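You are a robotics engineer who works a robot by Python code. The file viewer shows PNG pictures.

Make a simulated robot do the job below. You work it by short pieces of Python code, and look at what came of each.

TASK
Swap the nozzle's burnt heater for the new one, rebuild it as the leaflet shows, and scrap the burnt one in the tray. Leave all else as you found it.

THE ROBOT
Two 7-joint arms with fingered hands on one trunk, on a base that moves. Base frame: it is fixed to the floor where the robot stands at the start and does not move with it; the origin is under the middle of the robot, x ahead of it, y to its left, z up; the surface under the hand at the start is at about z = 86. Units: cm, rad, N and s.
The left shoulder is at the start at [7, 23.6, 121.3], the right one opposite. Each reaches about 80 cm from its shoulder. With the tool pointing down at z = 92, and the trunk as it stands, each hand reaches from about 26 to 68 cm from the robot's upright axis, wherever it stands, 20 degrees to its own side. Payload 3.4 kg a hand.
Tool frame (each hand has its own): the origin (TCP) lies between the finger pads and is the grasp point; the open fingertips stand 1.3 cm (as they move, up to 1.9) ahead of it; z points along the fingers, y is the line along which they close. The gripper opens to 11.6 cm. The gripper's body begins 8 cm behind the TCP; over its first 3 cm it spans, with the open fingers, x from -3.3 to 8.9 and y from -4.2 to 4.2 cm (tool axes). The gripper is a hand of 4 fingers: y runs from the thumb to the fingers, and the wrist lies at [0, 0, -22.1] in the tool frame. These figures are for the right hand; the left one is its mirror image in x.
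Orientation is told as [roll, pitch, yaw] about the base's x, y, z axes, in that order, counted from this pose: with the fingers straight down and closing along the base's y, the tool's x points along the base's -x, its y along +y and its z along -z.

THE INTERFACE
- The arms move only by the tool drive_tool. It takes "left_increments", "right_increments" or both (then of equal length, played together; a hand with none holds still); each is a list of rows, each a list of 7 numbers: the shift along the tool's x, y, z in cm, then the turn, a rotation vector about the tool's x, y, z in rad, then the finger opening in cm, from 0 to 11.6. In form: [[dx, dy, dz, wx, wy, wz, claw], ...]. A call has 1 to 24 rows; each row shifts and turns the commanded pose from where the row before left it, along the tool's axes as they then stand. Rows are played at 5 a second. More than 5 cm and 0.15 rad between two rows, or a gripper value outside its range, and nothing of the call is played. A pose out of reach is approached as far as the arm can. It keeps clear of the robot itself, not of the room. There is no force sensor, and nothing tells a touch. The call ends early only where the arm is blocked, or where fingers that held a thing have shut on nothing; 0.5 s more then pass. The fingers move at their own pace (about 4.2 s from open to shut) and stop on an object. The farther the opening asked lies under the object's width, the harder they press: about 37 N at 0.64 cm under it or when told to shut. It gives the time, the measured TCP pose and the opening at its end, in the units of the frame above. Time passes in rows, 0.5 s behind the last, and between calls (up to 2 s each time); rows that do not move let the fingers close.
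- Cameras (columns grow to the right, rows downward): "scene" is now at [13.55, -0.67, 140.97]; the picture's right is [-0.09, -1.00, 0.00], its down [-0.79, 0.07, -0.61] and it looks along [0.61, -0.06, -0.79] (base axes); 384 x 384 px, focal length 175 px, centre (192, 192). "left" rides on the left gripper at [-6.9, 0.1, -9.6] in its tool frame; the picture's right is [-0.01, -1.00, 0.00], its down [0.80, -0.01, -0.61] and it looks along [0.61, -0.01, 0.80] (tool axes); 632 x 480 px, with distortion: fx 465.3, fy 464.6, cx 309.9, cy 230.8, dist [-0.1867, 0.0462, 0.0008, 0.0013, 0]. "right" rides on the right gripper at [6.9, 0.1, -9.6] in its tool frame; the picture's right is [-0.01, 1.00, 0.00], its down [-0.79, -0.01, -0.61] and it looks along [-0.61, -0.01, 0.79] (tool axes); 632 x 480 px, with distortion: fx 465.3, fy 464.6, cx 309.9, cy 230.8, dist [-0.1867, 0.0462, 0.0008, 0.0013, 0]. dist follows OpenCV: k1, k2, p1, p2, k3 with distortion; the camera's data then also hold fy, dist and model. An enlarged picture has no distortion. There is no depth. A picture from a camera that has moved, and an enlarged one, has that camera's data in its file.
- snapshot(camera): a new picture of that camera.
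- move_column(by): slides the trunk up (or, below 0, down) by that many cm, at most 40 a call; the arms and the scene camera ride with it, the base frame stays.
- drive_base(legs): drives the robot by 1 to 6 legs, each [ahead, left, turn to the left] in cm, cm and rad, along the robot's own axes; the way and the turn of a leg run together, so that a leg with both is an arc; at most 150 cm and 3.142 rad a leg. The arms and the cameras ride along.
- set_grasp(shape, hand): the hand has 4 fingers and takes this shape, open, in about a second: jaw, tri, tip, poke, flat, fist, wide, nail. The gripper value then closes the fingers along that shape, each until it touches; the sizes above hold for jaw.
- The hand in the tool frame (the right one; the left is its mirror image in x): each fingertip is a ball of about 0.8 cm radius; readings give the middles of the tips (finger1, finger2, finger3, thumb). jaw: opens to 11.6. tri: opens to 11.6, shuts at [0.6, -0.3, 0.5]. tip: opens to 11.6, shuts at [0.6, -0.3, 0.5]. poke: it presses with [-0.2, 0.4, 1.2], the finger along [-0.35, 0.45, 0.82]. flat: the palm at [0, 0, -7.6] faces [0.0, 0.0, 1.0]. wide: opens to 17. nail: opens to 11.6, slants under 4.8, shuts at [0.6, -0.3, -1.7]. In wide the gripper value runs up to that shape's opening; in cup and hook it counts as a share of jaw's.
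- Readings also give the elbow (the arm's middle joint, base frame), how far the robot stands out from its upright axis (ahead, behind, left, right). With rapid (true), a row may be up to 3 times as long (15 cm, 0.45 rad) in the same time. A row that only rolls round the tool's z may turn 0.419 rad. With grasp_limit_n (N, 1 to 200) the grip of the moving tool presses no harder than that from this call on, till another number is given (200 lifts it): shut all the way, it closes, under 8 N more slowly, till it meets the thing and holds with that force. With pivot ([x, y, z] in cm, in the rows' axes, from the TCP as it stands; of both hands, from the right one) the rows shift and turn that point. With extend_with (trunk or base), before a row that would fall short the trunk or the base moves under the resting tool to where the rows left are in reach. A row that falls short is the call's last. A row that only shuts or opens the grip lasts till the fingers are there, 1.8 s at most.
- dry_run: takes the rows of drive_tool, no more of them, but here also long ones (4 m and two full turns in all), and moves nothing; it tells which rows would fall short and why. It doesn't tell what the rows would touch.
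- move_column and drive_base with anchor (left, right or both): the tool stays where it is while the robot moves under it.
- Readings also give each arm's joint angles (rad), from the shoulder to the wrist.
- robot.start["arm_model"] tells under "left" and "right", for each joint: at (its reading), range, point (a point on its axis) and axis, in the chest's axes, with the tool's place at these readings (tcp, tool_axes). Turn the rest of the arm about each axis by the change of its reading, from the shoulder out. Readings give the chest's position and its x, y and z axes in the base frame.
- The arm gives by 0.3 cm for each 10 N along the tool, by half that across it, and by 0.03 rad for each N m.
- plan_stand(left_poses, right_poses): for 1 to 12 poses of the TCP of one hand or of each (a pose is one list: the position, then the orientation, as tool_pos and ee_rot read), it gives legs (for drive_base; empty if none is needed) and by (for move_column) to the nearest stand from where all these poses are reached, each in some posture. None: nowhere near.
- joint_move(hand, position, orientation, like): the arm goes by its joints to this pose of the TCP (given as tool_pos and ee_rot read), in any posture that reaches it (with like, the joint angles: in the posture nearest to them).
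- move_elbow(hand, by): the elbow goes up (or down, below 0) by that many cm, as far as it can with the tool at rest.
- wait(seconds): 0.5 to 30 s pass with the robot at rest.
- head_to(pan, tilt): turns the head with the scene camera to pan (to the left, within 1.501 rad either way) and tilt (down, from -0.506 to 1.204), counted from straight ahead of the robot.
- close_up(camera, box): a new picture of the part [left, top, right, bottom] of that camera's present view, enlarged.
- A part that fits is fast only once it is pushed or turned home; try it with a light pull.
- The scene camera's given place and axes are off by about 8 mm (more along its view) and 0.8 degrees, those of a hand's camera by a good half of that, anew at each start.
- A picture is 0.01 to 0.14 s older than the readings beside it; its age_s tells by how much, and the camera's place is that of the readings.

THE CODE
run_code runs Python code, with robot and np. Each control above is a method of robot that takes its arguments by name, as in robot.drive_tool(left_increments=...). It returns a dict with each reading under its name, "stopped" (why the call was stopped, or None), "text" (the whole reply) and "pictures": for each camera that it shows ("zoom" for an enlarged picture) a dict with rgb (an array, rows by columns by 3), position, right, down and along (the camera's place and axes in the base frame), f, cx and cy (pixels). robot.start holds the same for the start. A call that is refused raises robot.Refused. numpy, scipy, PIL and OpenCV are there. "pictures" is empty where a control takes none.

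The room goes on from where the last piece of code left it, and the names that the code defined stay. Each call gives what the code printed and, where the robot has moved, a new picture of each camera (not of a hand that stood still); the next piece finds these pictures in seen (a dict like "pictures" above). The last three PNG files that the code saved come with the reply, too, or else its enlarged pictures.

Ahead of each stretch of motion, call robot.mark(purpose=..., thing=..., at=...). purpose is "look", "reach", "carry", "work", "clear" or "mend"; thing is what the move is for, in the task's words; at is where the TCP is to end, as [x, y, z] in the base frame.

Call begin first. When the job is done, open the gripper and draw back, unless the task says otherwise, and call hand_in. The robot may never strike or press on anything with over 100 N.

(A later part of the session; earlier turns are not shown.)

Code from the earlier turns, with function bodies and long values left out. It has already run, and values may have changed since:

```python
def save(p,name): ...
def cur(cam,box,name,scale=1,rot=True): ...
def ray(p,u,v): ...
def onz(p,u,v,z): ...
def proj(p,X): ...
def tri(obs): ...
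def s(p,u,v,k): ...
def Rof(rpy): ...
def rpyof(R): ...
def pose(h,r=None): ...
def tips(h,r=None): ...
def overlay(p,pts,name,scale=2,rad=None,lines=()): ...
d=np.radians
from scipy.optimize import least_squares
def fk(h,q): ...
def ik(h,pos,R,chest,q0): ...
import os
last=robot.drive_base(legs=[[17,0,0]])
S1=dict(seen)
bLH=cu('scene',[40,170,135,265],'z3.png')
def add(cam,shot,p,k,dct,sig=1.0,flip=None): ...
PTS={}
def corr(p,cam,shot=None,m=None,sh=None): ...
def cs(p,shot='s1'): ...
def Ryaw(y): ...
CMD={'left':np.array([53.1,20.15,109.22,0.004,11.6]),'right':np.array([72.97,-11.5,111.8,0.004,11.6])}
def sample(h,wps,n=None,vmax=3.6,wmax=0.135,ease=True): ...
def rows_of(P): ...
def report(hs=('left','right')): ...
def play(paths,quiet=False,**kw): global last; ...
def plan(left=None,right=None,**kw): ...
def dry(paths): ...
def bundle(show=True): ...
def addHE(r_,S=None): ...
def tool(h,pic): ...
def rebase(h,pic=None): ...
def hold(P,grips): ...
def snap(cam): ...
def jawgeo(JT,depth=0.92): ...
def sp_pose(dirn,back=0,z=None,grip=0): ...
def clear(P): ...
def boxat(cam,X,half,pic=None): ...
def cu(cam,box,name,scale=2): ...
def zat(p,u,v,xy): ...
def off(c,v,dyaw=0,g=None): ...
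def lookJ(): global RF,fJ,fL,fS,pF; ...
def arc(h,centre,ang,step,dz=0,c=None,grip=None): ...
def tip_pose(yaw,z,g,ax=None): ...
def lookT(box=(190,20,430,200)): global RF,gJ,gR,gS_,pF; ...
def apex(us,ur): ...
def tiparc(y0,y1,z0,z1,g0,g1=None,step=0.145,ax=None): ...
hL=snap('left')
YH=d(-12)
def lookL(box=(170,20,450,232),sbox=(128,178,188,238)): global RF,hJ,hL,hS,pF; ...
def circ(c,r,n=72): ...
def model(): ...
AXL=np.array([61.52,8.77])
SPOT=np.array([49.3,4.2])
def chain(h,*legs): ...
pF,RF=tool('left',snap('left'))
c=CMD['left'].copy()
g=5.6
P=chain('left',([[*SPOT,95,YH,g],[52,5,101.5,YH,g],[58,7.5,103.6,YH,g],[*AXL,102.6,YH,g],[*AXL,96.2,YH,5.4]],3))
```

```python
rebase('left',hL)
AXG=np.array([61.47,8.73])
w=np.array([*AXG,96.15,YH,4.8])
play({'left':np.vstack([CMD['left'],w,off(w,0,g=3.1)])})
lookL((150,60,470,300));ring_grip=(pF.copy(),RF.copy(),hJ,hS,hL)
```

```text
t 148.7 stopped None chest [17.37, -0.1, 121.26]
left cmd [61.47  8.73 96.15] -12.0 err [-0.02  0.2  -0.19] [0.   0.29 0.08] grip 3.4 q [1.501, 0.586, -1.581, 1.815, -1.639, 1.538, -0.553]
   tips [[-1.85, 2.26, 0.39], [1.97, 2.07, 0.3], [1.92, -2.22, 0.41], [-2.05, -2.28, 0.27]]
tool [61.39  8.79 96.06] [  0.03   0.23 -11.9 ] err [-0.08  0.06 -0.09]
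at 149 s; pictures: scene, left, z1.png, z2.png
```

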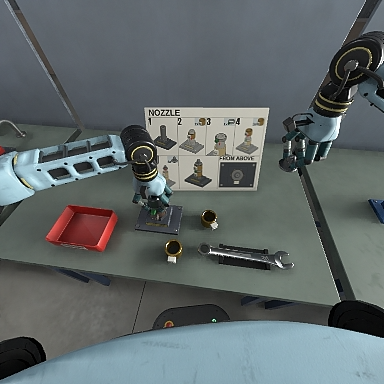

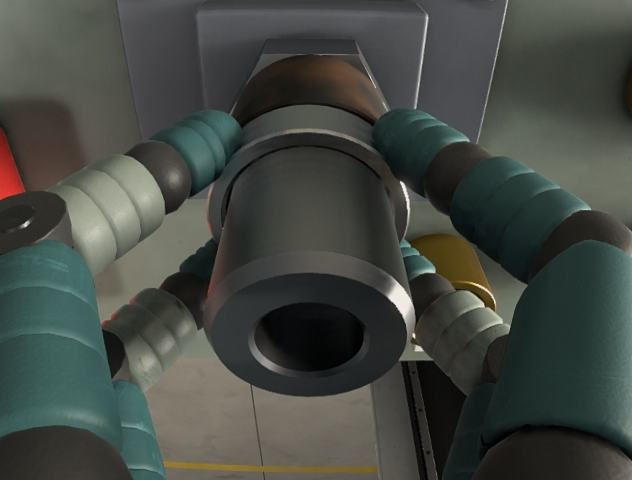

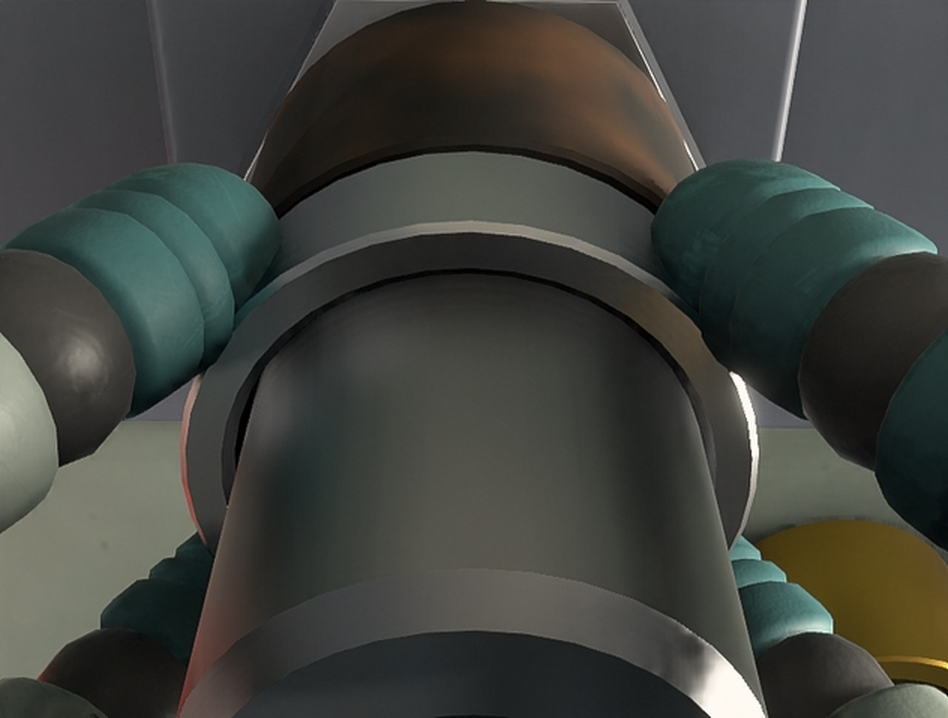

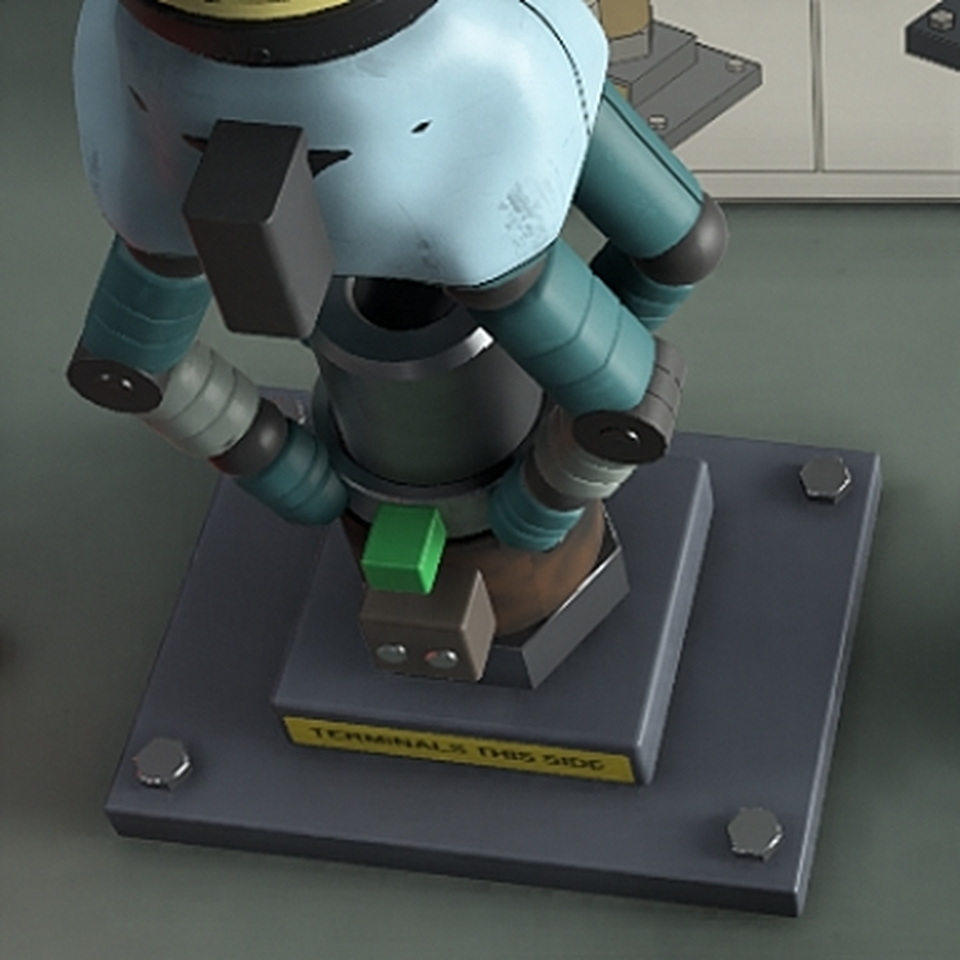

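```python
SPOT=np.array([49.25,4.0]);g=3.1
robot.mark(purpose='carry',thing='sensor ring',at=[*SPOT,90.85])
P=chain('left',([[*AXG,101.9,YH,g]],0.95),([[*(AXG+[-1.5,-0.5]),103.1,YH,g],[52,5,101,YH,g],[*SPOT,96,YH,g],[*SPOT,91.7,YH,g]],3))
play(P)
lookL((150,60,470,300),boxat('scene',[*SPOT,89],30))
```

```text
t 152.6 stopped None chest [17.4, -0.1, 121.35]
left cmd [49.25  4.   91.7 ] -12.0 err [ 0.02  0.19 -0.16] [0.   0.29 0.08] grip 3.42 q [1.443, 0.508, -1.717, 2.15, -1.777, 1.459, -0.122]
   tips [[-1.85, 2.26, 0.39], [1.97, 2.07, 0.3], [1.92, -2.22, 0.41], [-1.96, -2.33, 0.36]]
tool [49.31  4.13 91.53] [ -0.01   0.25 -11.88] err [ 0.06  0.13 -0.17]
at 153 s; pictures: scene, left, z1.png, z2.png
```

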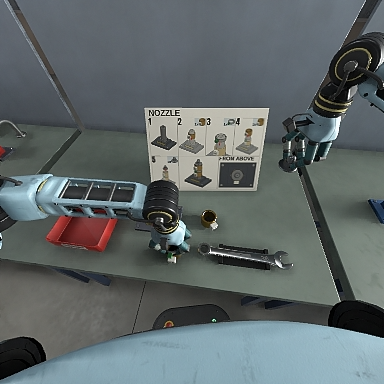

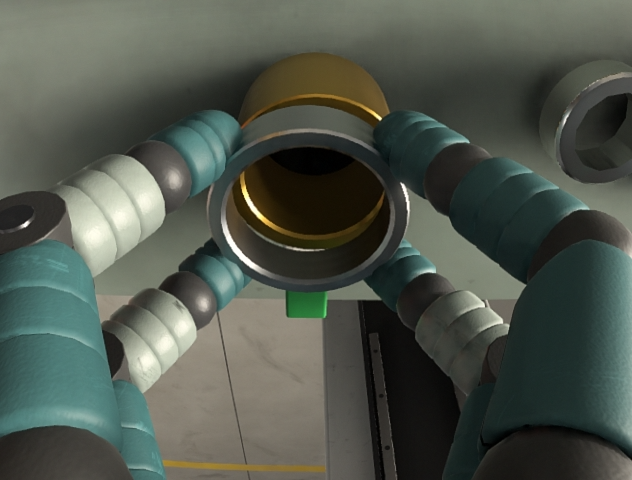

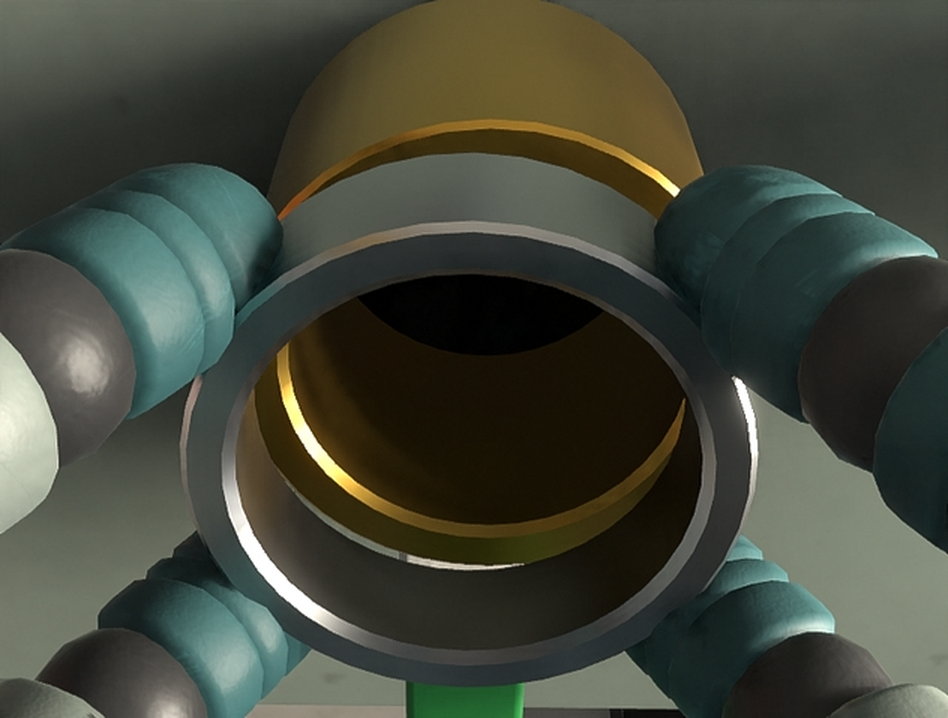

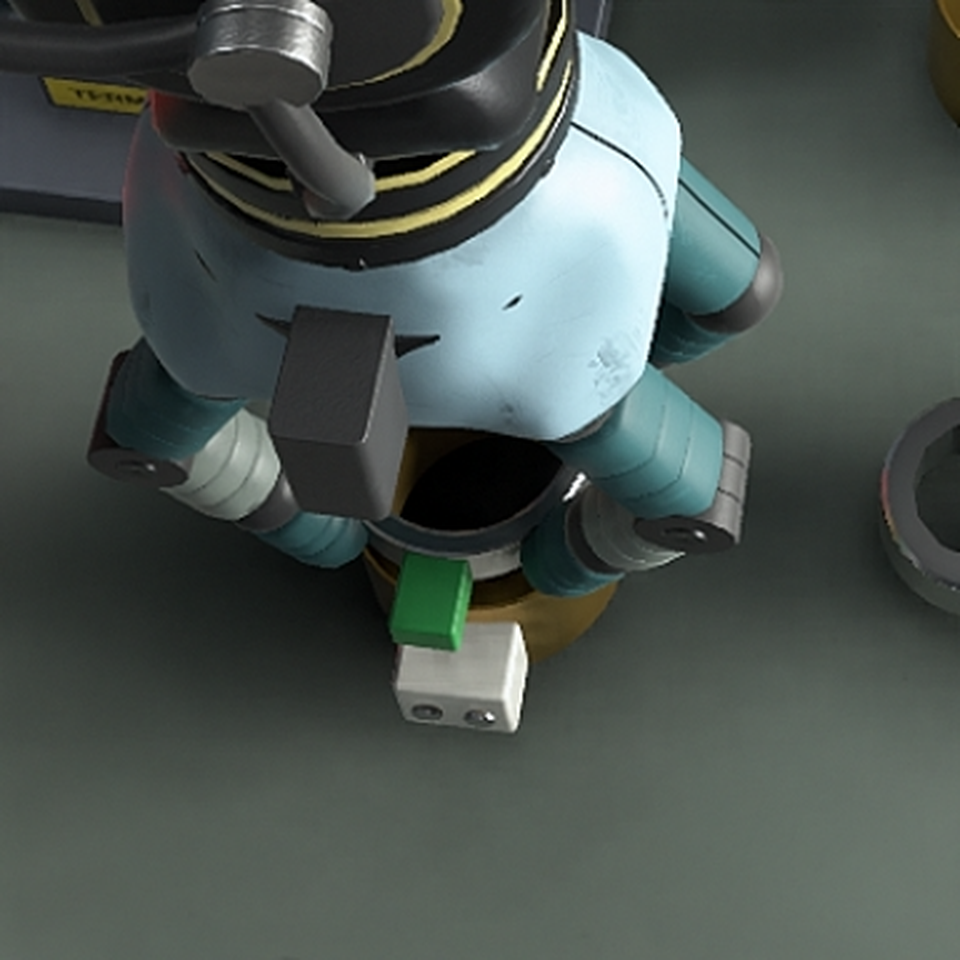

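```python
rebase('left',hL);c=CMD['left'].copy()
play(plan(left=[off(c,[-0.07,-0.14,-0.68])],vmax=0.3))
c=CMD['left'].copy()
robot.mark(purpose='clear',thing='sensor ring',at=[*SPOT,96])
play({'left':np.vstack([c,off(c,0,g=5.6)])},quiet=True)
pF,RF=tool('left',snap('left'));print(pF,pF-CMD['left'][:3]);ring_spot=pF.copy()
z9r=cu('left',(150,60,470,300),'z3.png',1.5)
g=5.6
robot.mark(purpose='reach',thing='burnt heater',at=[*AXG,94.25])
P=chain('left',([[*SPOT,95,YH,g],[52,5,101.5,YH,g],[58,7.5,103.6,YH,g],[*AXG,102.6,YH,g],[*AXG,94.3,YH,5.2]],3))
play(P)
lookL((150,60,470,300))
```

```text
t 153.8 stopped None chest [17.4, -0.1, 121.35]
left cmd [49.24  3.99 90.85] -12.0 err [0.   0.01 0.02] [ 0.    0.29 -0.03] grip 3.42 q [1.433, 0.497, -1.728, 2.14, -1.794, 1.449, -0.119]
   tips [[-1.85, 2.26, 0.39], [1.97, 2.07, 0.3], [1.92, -2.22, 0.41], [-1.96, -2.33, 0.36]]
[49.31  4.03 90.95] [0.07 0.04 0.11]
t 158.3 stopped None chest [17.38, -0.05, 121.52]
left cmd [61.47  8.73 94.3 ] -12.0 err [0.19 0.22 0.05] [0.   0.29 0.08] grip 5.15 q [1.482, 0.578, -1.618, 1.792, -1.663, 1.496, -0.562]
   tips [[-1.88, 3.37, 0.53], [1.88, 3.45, 0.51], [1.94, -3.4, 0.51], [-1.92, -3.41, 0.52]]
tool [61.5   8.83 94.36] [  0.06   0.33 -11.85] err [0.03 0.1  0.06]
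at 158 s; pictures: scene, left, z3.png, z1.png, z2.png
```

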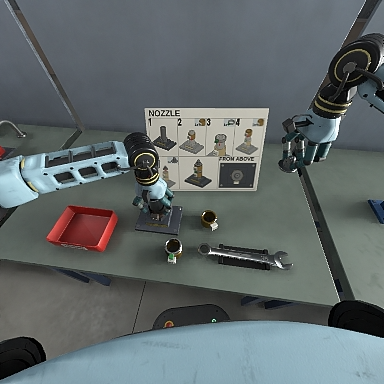

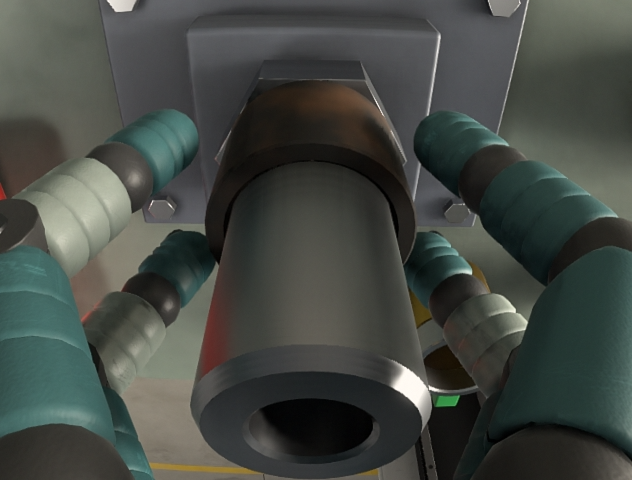

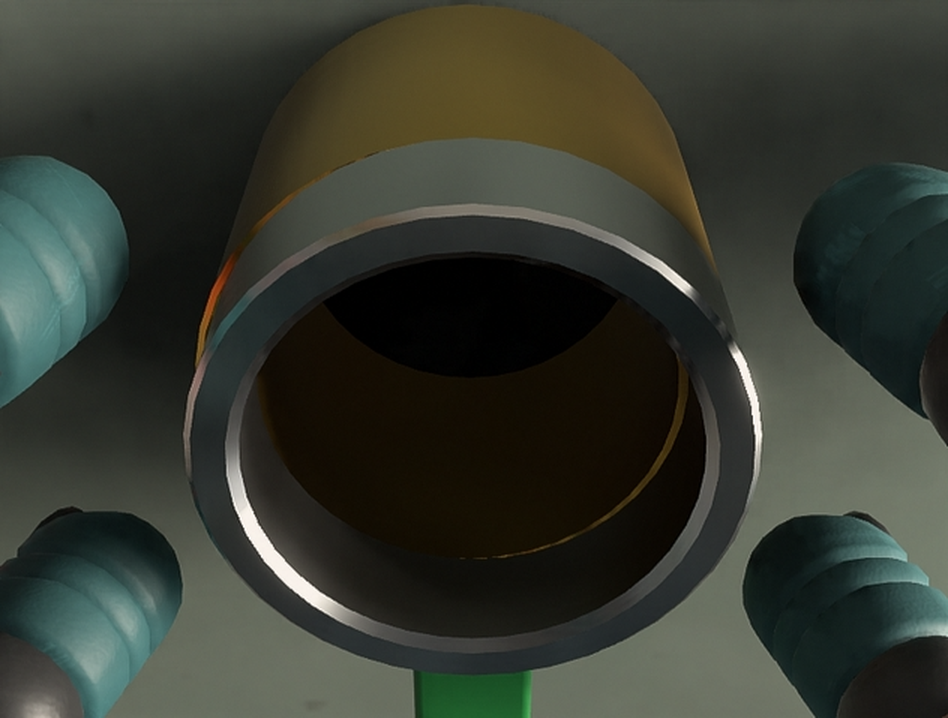

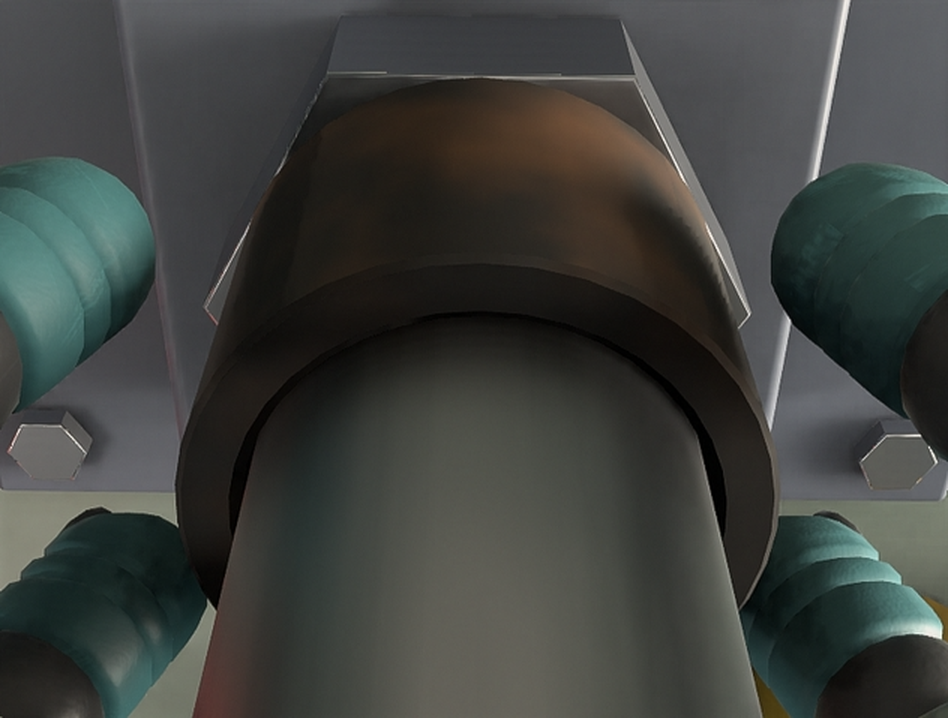

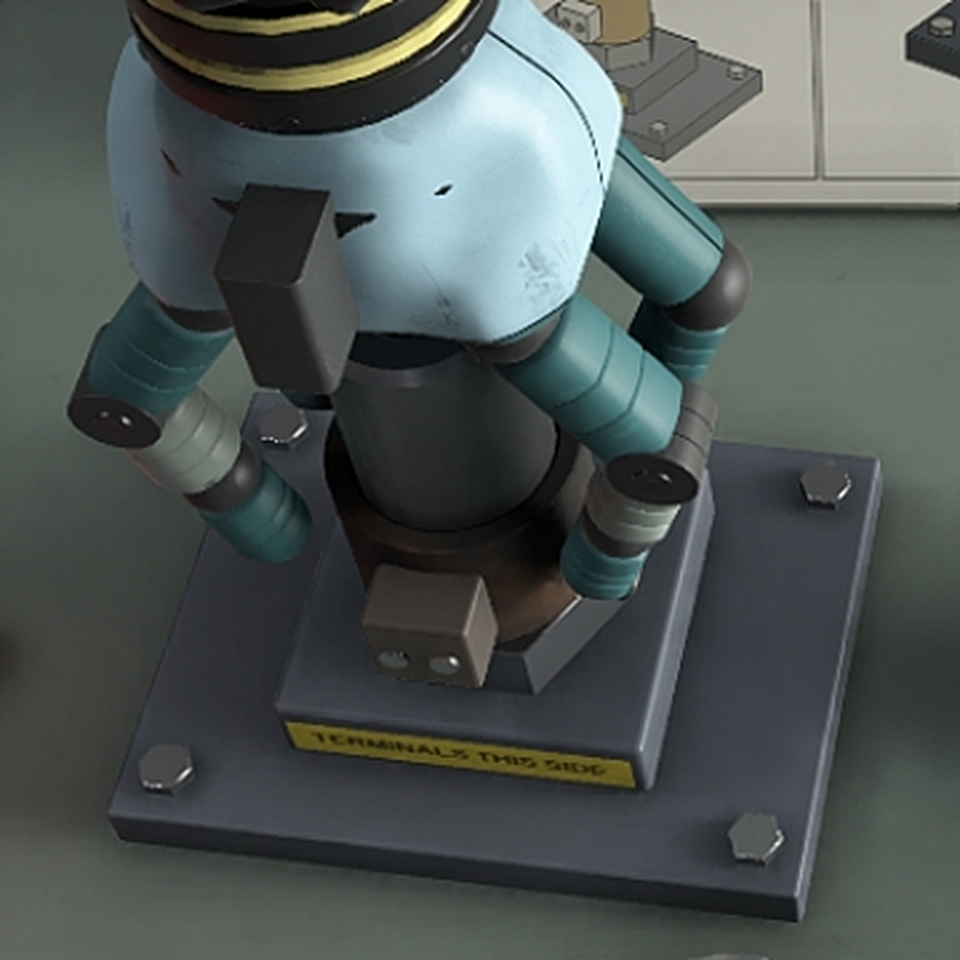

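```python
X,e=tri([s(cs(bLH),583,775,2.5),(corr(S1['left'],'left','l1'),202,66)]);print('tray corner',X,e)
TC=[onz(cs(bLH),u/2.5,v/2.5,X[2]) for u,v in [(283,352),(750,403),(583,778),(48,708)]];print(TC,np.mean(TC,0))
rebase('left',hL)
AXG=np.array([61.45,8.73]);g=3.2
w=np.array([*AXG,94.25,YH,4.8])
play({'left':np.vstack([CMD['left'],w,off(w,0,g=g)])})
lookL((150,60,470,300));burnt_grip=(pF.copy(),RF.copy(),hJ,hS,hL)
robot.mark(purpose='carry',thing='burnt heater',at=[*np.mean(TC,0)[:2],89.3])
play(chain('left',([[*AXG,103.9,YH,g]],1.0)))
lookL((150,60,470,300))
```

```text
tray corner [51.04 26.47 90.78] [0.07565263529661945, 0.07565263529663341]
[array([67.11, 40.21, 90.78]), array([63.65, 23.83, 90.78]), array([50.96, 26.37, 90.78]), array([54.53, 42.88, 90.78])] [59.06 33.32 90.78]
t 159.8 stopped None chest [17.38, -0.03, 121.52]
left cmd [61.45  8.73 94.25] -12.0 err [ 0.08  0.04 -0.2 ] [0.   0.29 0.08] grip 3.55 q [1.477, 0.576, -1.62, 1.796, -1.669, 1.492, -0.559]
   tips [[-1.93, 2.26, 0.47], [1.89, 2.38, 0.47], [1.82, -2.5, 0.36], [-1.96, -2.29, 0.3]]
tool [61.57  8.78 94.17] [ -0.02   0.29 -11.97] err [ 0.12  0.05 -0.08]
t 162.4 stopped None chest [17.41, -0.04, 121.52]
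left cmd [ 61.45   8.73 103.9 ] -12.0 err [ 0.15 -0.1   0.13] [0.   0.23 0.08] grip 3.55 q [1.625, 0.574, -1.489, 1.799, -1.499, 1.669, -0.553]
   tips [[-1.93, 2.26, 0.47], [1.89, 2.38, 0.47], [1.82, -2.5, 0.36], [-1.96, -2.29, 0.3]]
tool [ 61.57   8.62 104.08] [ -0.14   0.11 -11.93] err [ 0.12 -0.11  0.18]
at 162 s; pictures: scene, left, z1.png, z2.png
```

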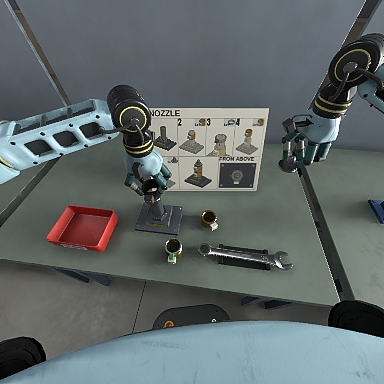

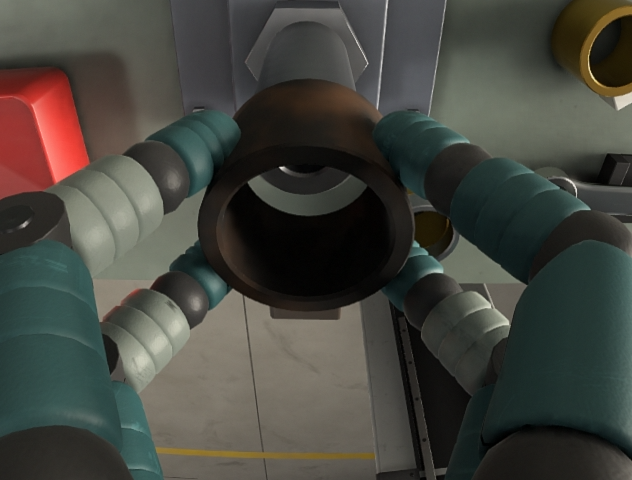

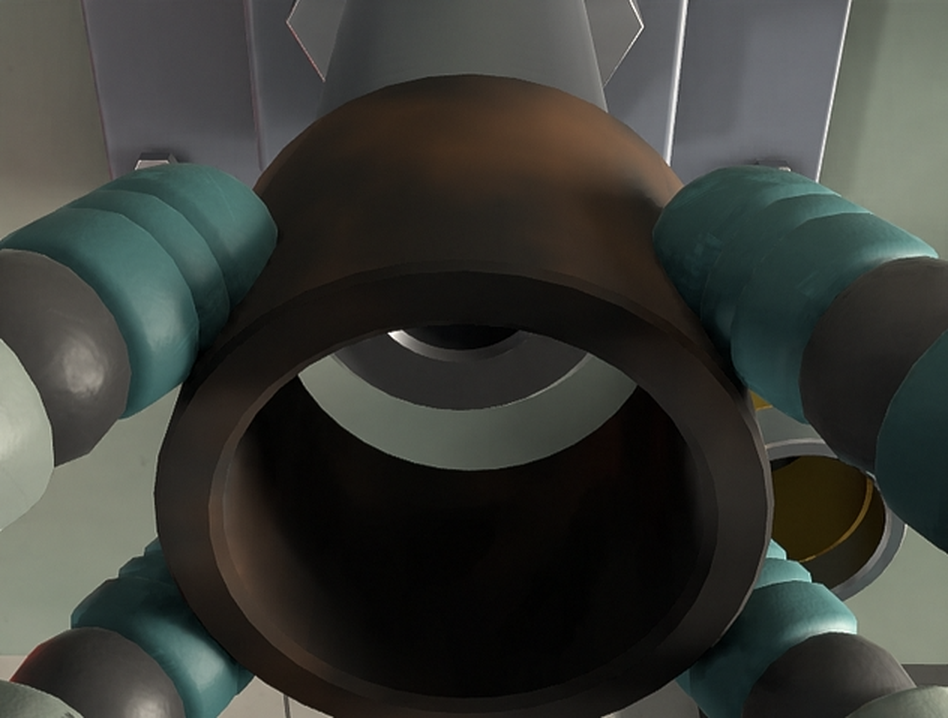

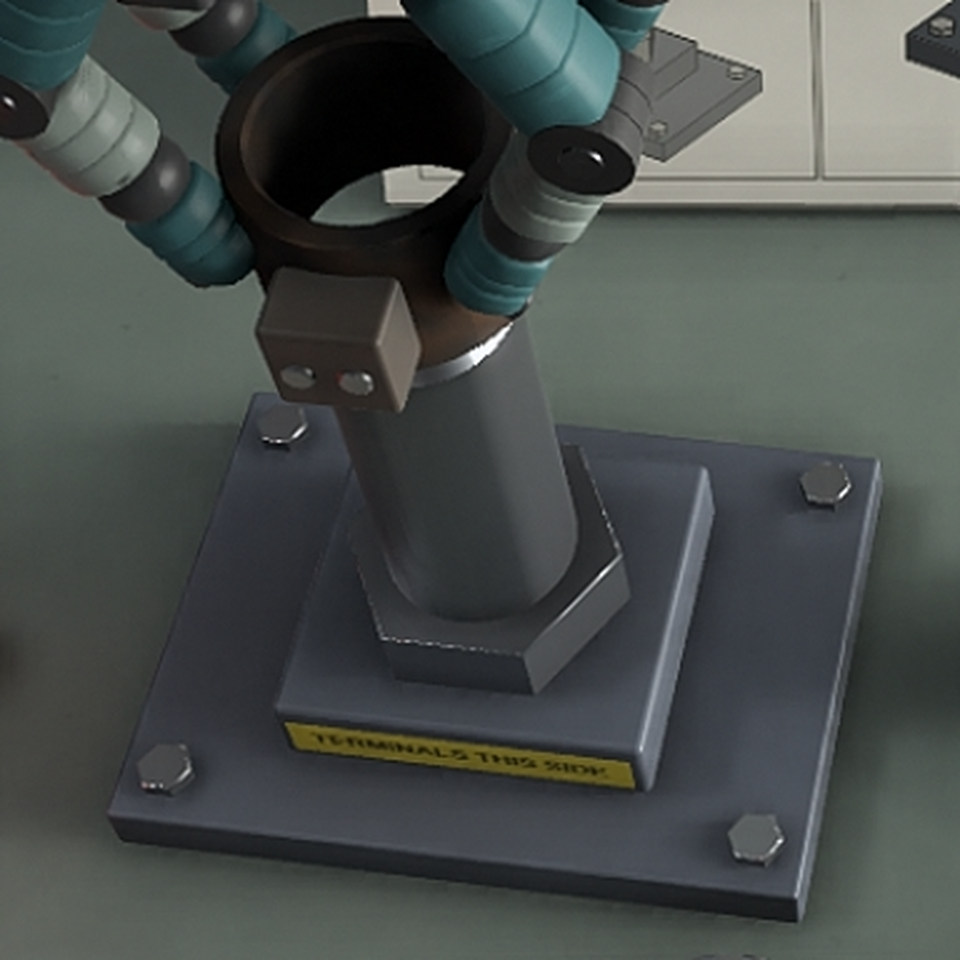

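```python
burnt_top=(pF.copy(),RF.copy(),hJ,hS,hL)
rebase('left',hL);TR=np.array([59.6,33.2])
P=chain('left',([[61.3,12,104.6,YH,g],[60,29,101,YH,g],[*TR,95.5,YH,g],[*TR,89.9,YH,g]],3.2))
play(P)
lookL((150,60,470,300),(40,175,130,265))
```

```text
t 166.1 stopped None chest [17.48, -0.02, 121.29]
left cmd [59.6 33.2 89.9] -12.0 err [0.   0.04 0.02] [-0.11  0.23  0.08] grip 3.55 q [1.381, 1.279, -1.642, 1.925, -1.712, 1.353, -1.121]
   tips [[-1.93, 2.26, 0.47], [1.89, 2.38, 0.47], [1.82, -2.5, 0.36], [-1.96, -2.29, 0.3]]
tool [59.49 33.16 89.73] [ -0.12   0.16 -11.99] err [-0.11 -0.04 -0.17]
at 166 s; pictures: scene, left, z1.png, z2.png
```

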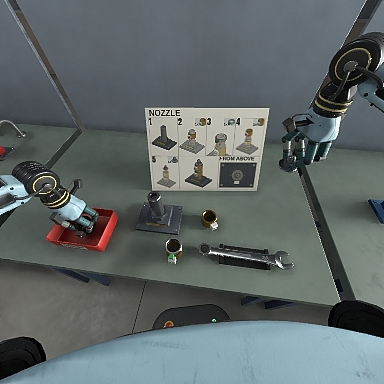

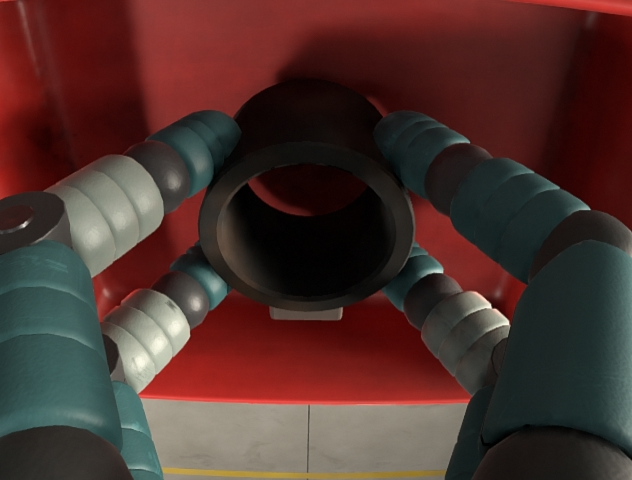

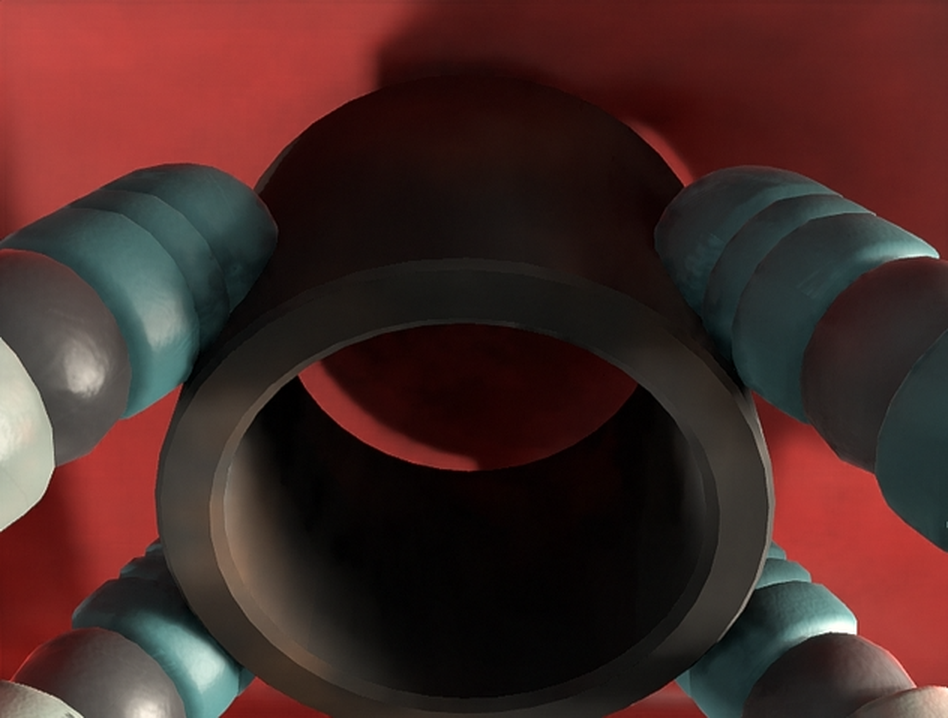

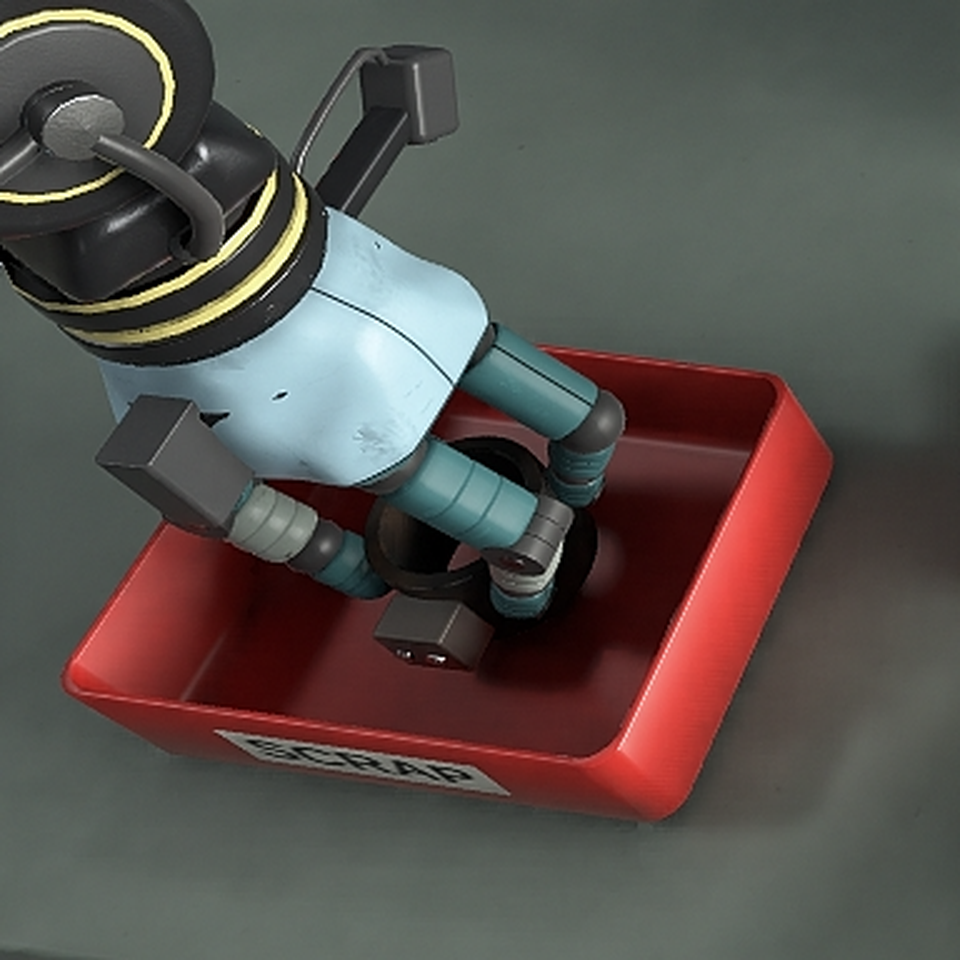

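```python
rebase('left',hL);c=CMD['left'].copy()
play(plan(left=[off(c,[0,0,-0.6])],vmax=0.3))
c=CMD['left'].copy()
robot.mark(purpose='clear',thing='burnt heater',at=[*TR,96])
play({'left':np.vstack([c,off(c,0,g=5.3)])},quiet=True)
z9b=cu('left',(150,60,470,300),'z3.png',1.5)
NH=PTS['hc'][:2].copy();YN=d(25.7)
robot.mark(purpose='reach',thing='new heater',at=[*NH,89.1])
P=chain('left',([[59.5,33,95.5,YH,5.3],[59,22,103,d(-3),5.6],[58.7,4,104,d(14),6],[NH[0],NH[1]+1.2,100.5,d(24),6],[*NH,94,YN,6]],3.5))
print(P['left'][:,:3])
play(P)
lookL((170,20,450,232),boxat('scene',[*NH,89],30))
```

```text
t 166.9 stopped None chest [17.47, -0.02, 121.3]
left cmd [59.49 33.16 89.13] -12.0 err [-0.07  0.09  0.2 ] [ 0.    0.29 -0.03] grip 3.55 q [1.368, 1.272, -1.648, 1.916, -1.721, 1.339, -1.121]
   tips [[-1.93, 2.26, 0.47], [1.89, 2.38, 0.47], [1.82, -2.5, 0.36], [-1.96, -2.29, 0.3]]
[[ 59.49  33.16  89.13]
 [ 59.49  33.16  89.95]
 [ 59.5   33.12  92.33]
 [ 59.5   33.    95.47]
 [ 59.43  31.6   98.18]
 [ 59.26  28.39 100.64]
 [ 59.09  24.51 102.41]
 [ 58.97  21.   103.11]
 [ 58.89  17.53 103.44]
 [ 58.81  13.88 103.7 ]
 [ 58.75  10.15 103.88]
 [ 58.71   6.46 103.98]
 [ 58.7    2.83 103.96]
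 [ 58.73  -1.33 103.29]
 [ 58.76  -5.13 102.01]
 [ 58.77  -7.24 100.35]
 [ 58.77  -8.07  97.43]
 [ 58.77  -8.34  94.89]
 [ 58.77  -8.36  94.  ]]
t 173.1 stopped None chest [17.29, -0.19, 121.19]
left cmd [58.77 -8.36 94.  ] 25.7 err [ 0.23  0.19 -0.14] [ 0.11  0.17 -0.09] grip 5.89 q [1.501, 0.017, -1.653, 1.433, -1.628, 1.478, 0.29]
   tips [[-1.96, 3.66, 0.47], [1.95, 3.68, 0.49], [1.89, -3.69, 0.5], [-1.92, -3.79, 0.49]]
tool [58.98 -8.19 93.9 ] [ 0.21  0.11 25.42] err [ 0.21  0.17 -0.1 ]
at 173 s; pictures: scene, left, z3.png, z1.png, z2.png
```

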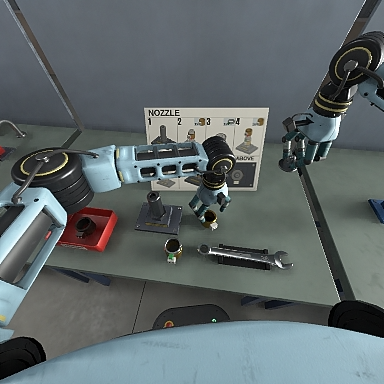

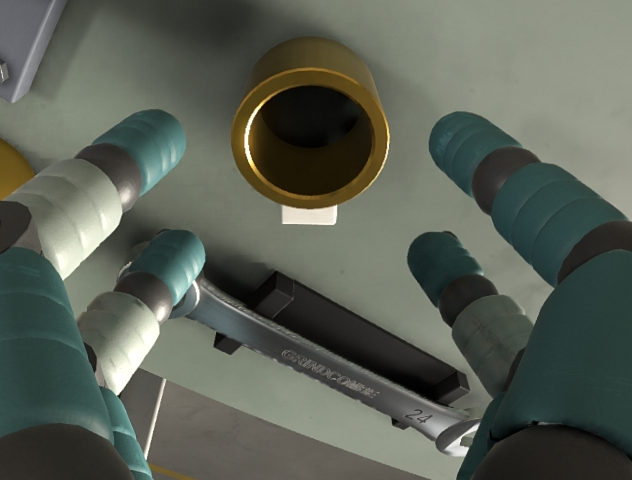

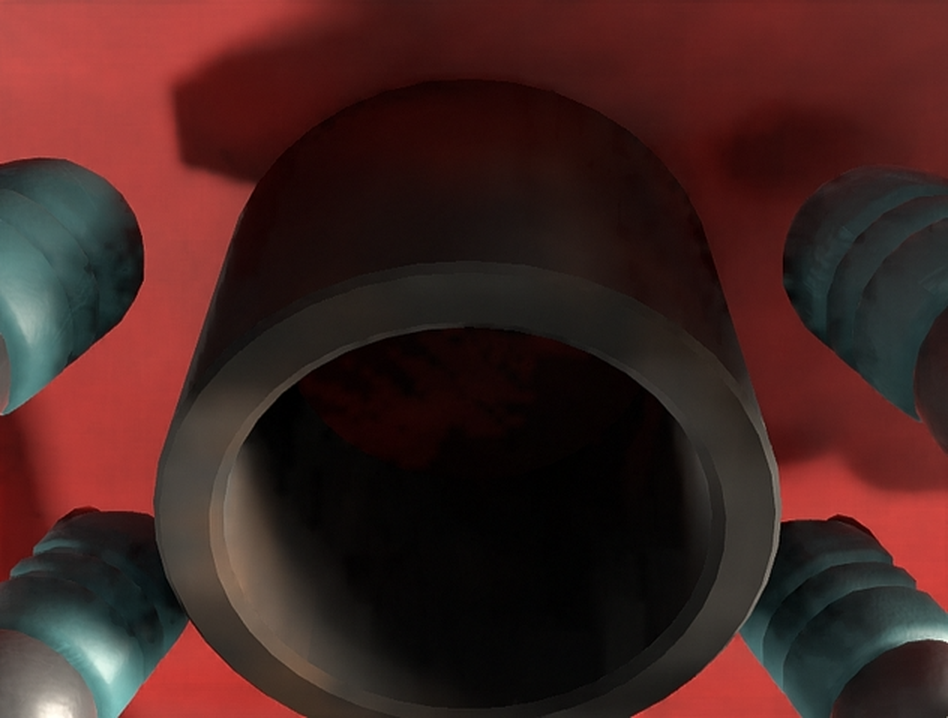

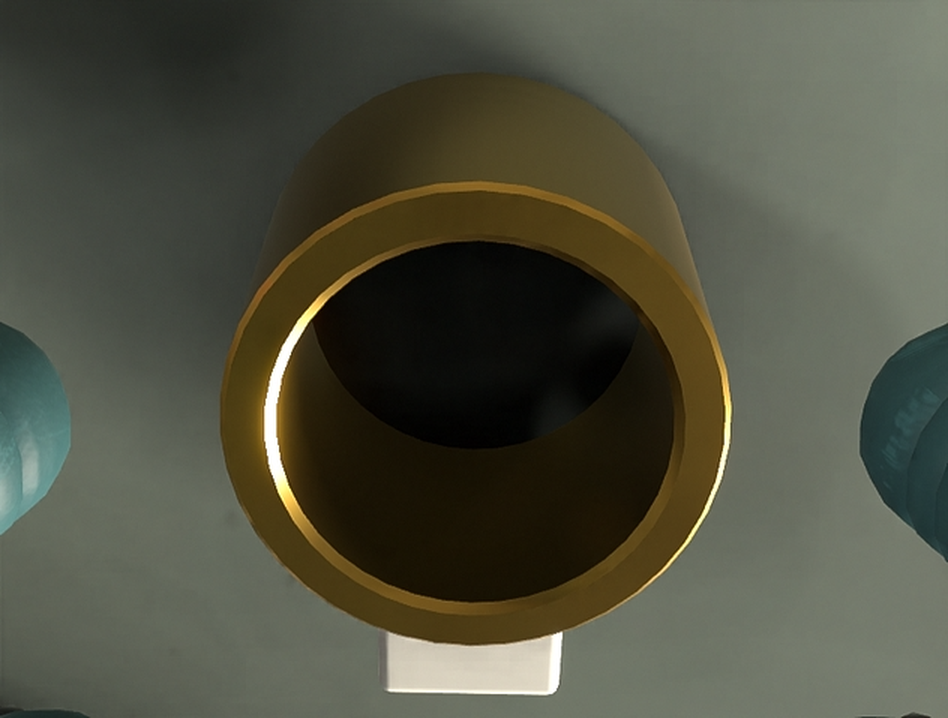

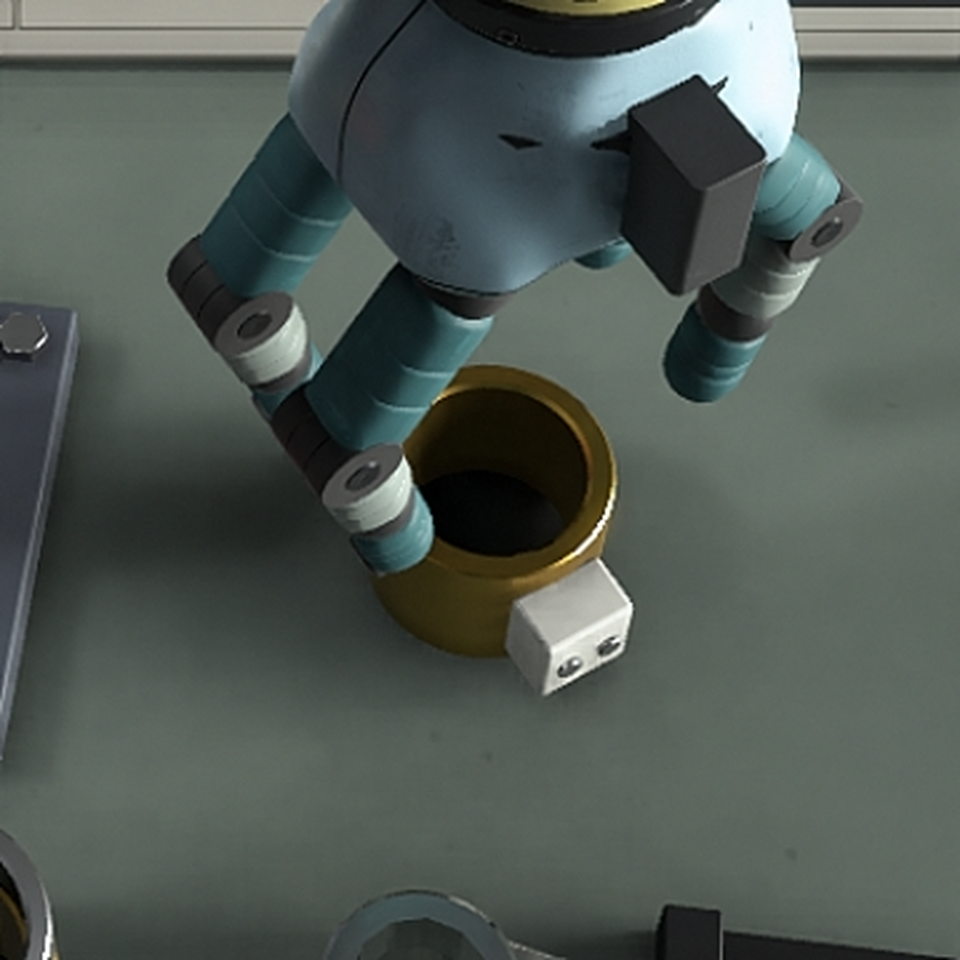

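```python
def fitc(p,pts,k,z,r=None):
    X=np.array([onz(p,u/k,v/k,z)[:2] for u,v in pts])
    so=least_squares(lambda x:np.linalg.norm(X-x[:2],axis=1)-(r or x[2]),np.r_[X.mean(0),2.])
    return so.x
cN=fitc(corr(hJ,'left'),[(221,420),(731,420),(475,182),(475,645)],1.5,89.78);print(cN)
assert np.linalg.norm(cN[:2]-NH)<0.4
rebase('left',hL);NH=cN[:2]-[0.03,0.02];g=3.2
play(hold(plan(left=[[*NH,89.08,YN,5.3]],vmax=1.8),[g]))
lookL((150,60,470,300));new_grip=(pF.copy(),RF.copy(),hJ,hS,hL)
os.replace('z1.png','z3.png')
assert 3.3<last['left_grip_width']<3.9
robot.mark(purpose='carry',thing='new heater',at=[*AXG,94.3])
P=chain('left',([[NH[0],NH[1]+0.3,95,d(22),g],[60,-1,103.8,d(3),g],[61.2,6,105.2,d(-9),g],[*AXG,104.3,YH,g]],3.2))
print(P['left'][:,:3])
play(P)
lookL((150,60,470,300))
```

```text
[58.94 -8.35  2.56]
t 175.8 stopped None chest [17.31, -0.2, 121.19]
left cmd [58.91 -8.37 89.08] 25.7 err [-0.13 -0.1   0.04] [ 0.23  0.17 -0.09] grip 3.48 q [1.424, -0.01, -1.719, 1.382, -1.688, 1.4, 0.283]
   tips [[-1.85, 2.71, 0.42], [1.91, 2.39, 0.34], [1.87, -2.11, 0.42], [-1.81, -2.38, 0.34]]
tool [58.75 -8.46 89.05] [ 0.25  0.19 25.48] err [-0.15 -0.09 -0.03]
[[ 58.91  -8.37  89.08]
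 [ 58.91  -8.37  89.77]
 [ 58.91  -8.31  91.79]
 [ 58.91  -8.1   94.74]
 [ 59.02  -7.19  97.72]
 [ 59.33  -5.15 100.65]
 [ 59.75  -2.57 102.95]
 [ 60.18   0.05 104.17]
 [ 60.78   3.22 104.94]
 [ 61.23   6.29 105.18]
 [ 61.41   8.12 104.59]
 [ 61.45   8.73 104.3 ]]
t 178.6 stopped None chest [17.47, -0.05, 121.37]
left cmd [ 61.45   8.73 104.3 ] -12.0 err [-0.12 -0.06  0.13] [-0.06 -0.17  0.2 ] grip 3.47 q [1.637, 0.581, -1.482, 1.813, -1.491, 1.674, -0.543]
   tips [[-1.85, 2.71, 0.42], [1.91, 2.39, 0.34], [1.87, -2.11, 0.42], [-1.92, -2.4, 0.43]]
tool [ 61.33   8.64 104.25] [ -0.23  -0.14 -11.86] err [-0.12 -0.09 -0.05]
at 179 s; pictures: scene, left, z3.png, z1.png, z2.png
```

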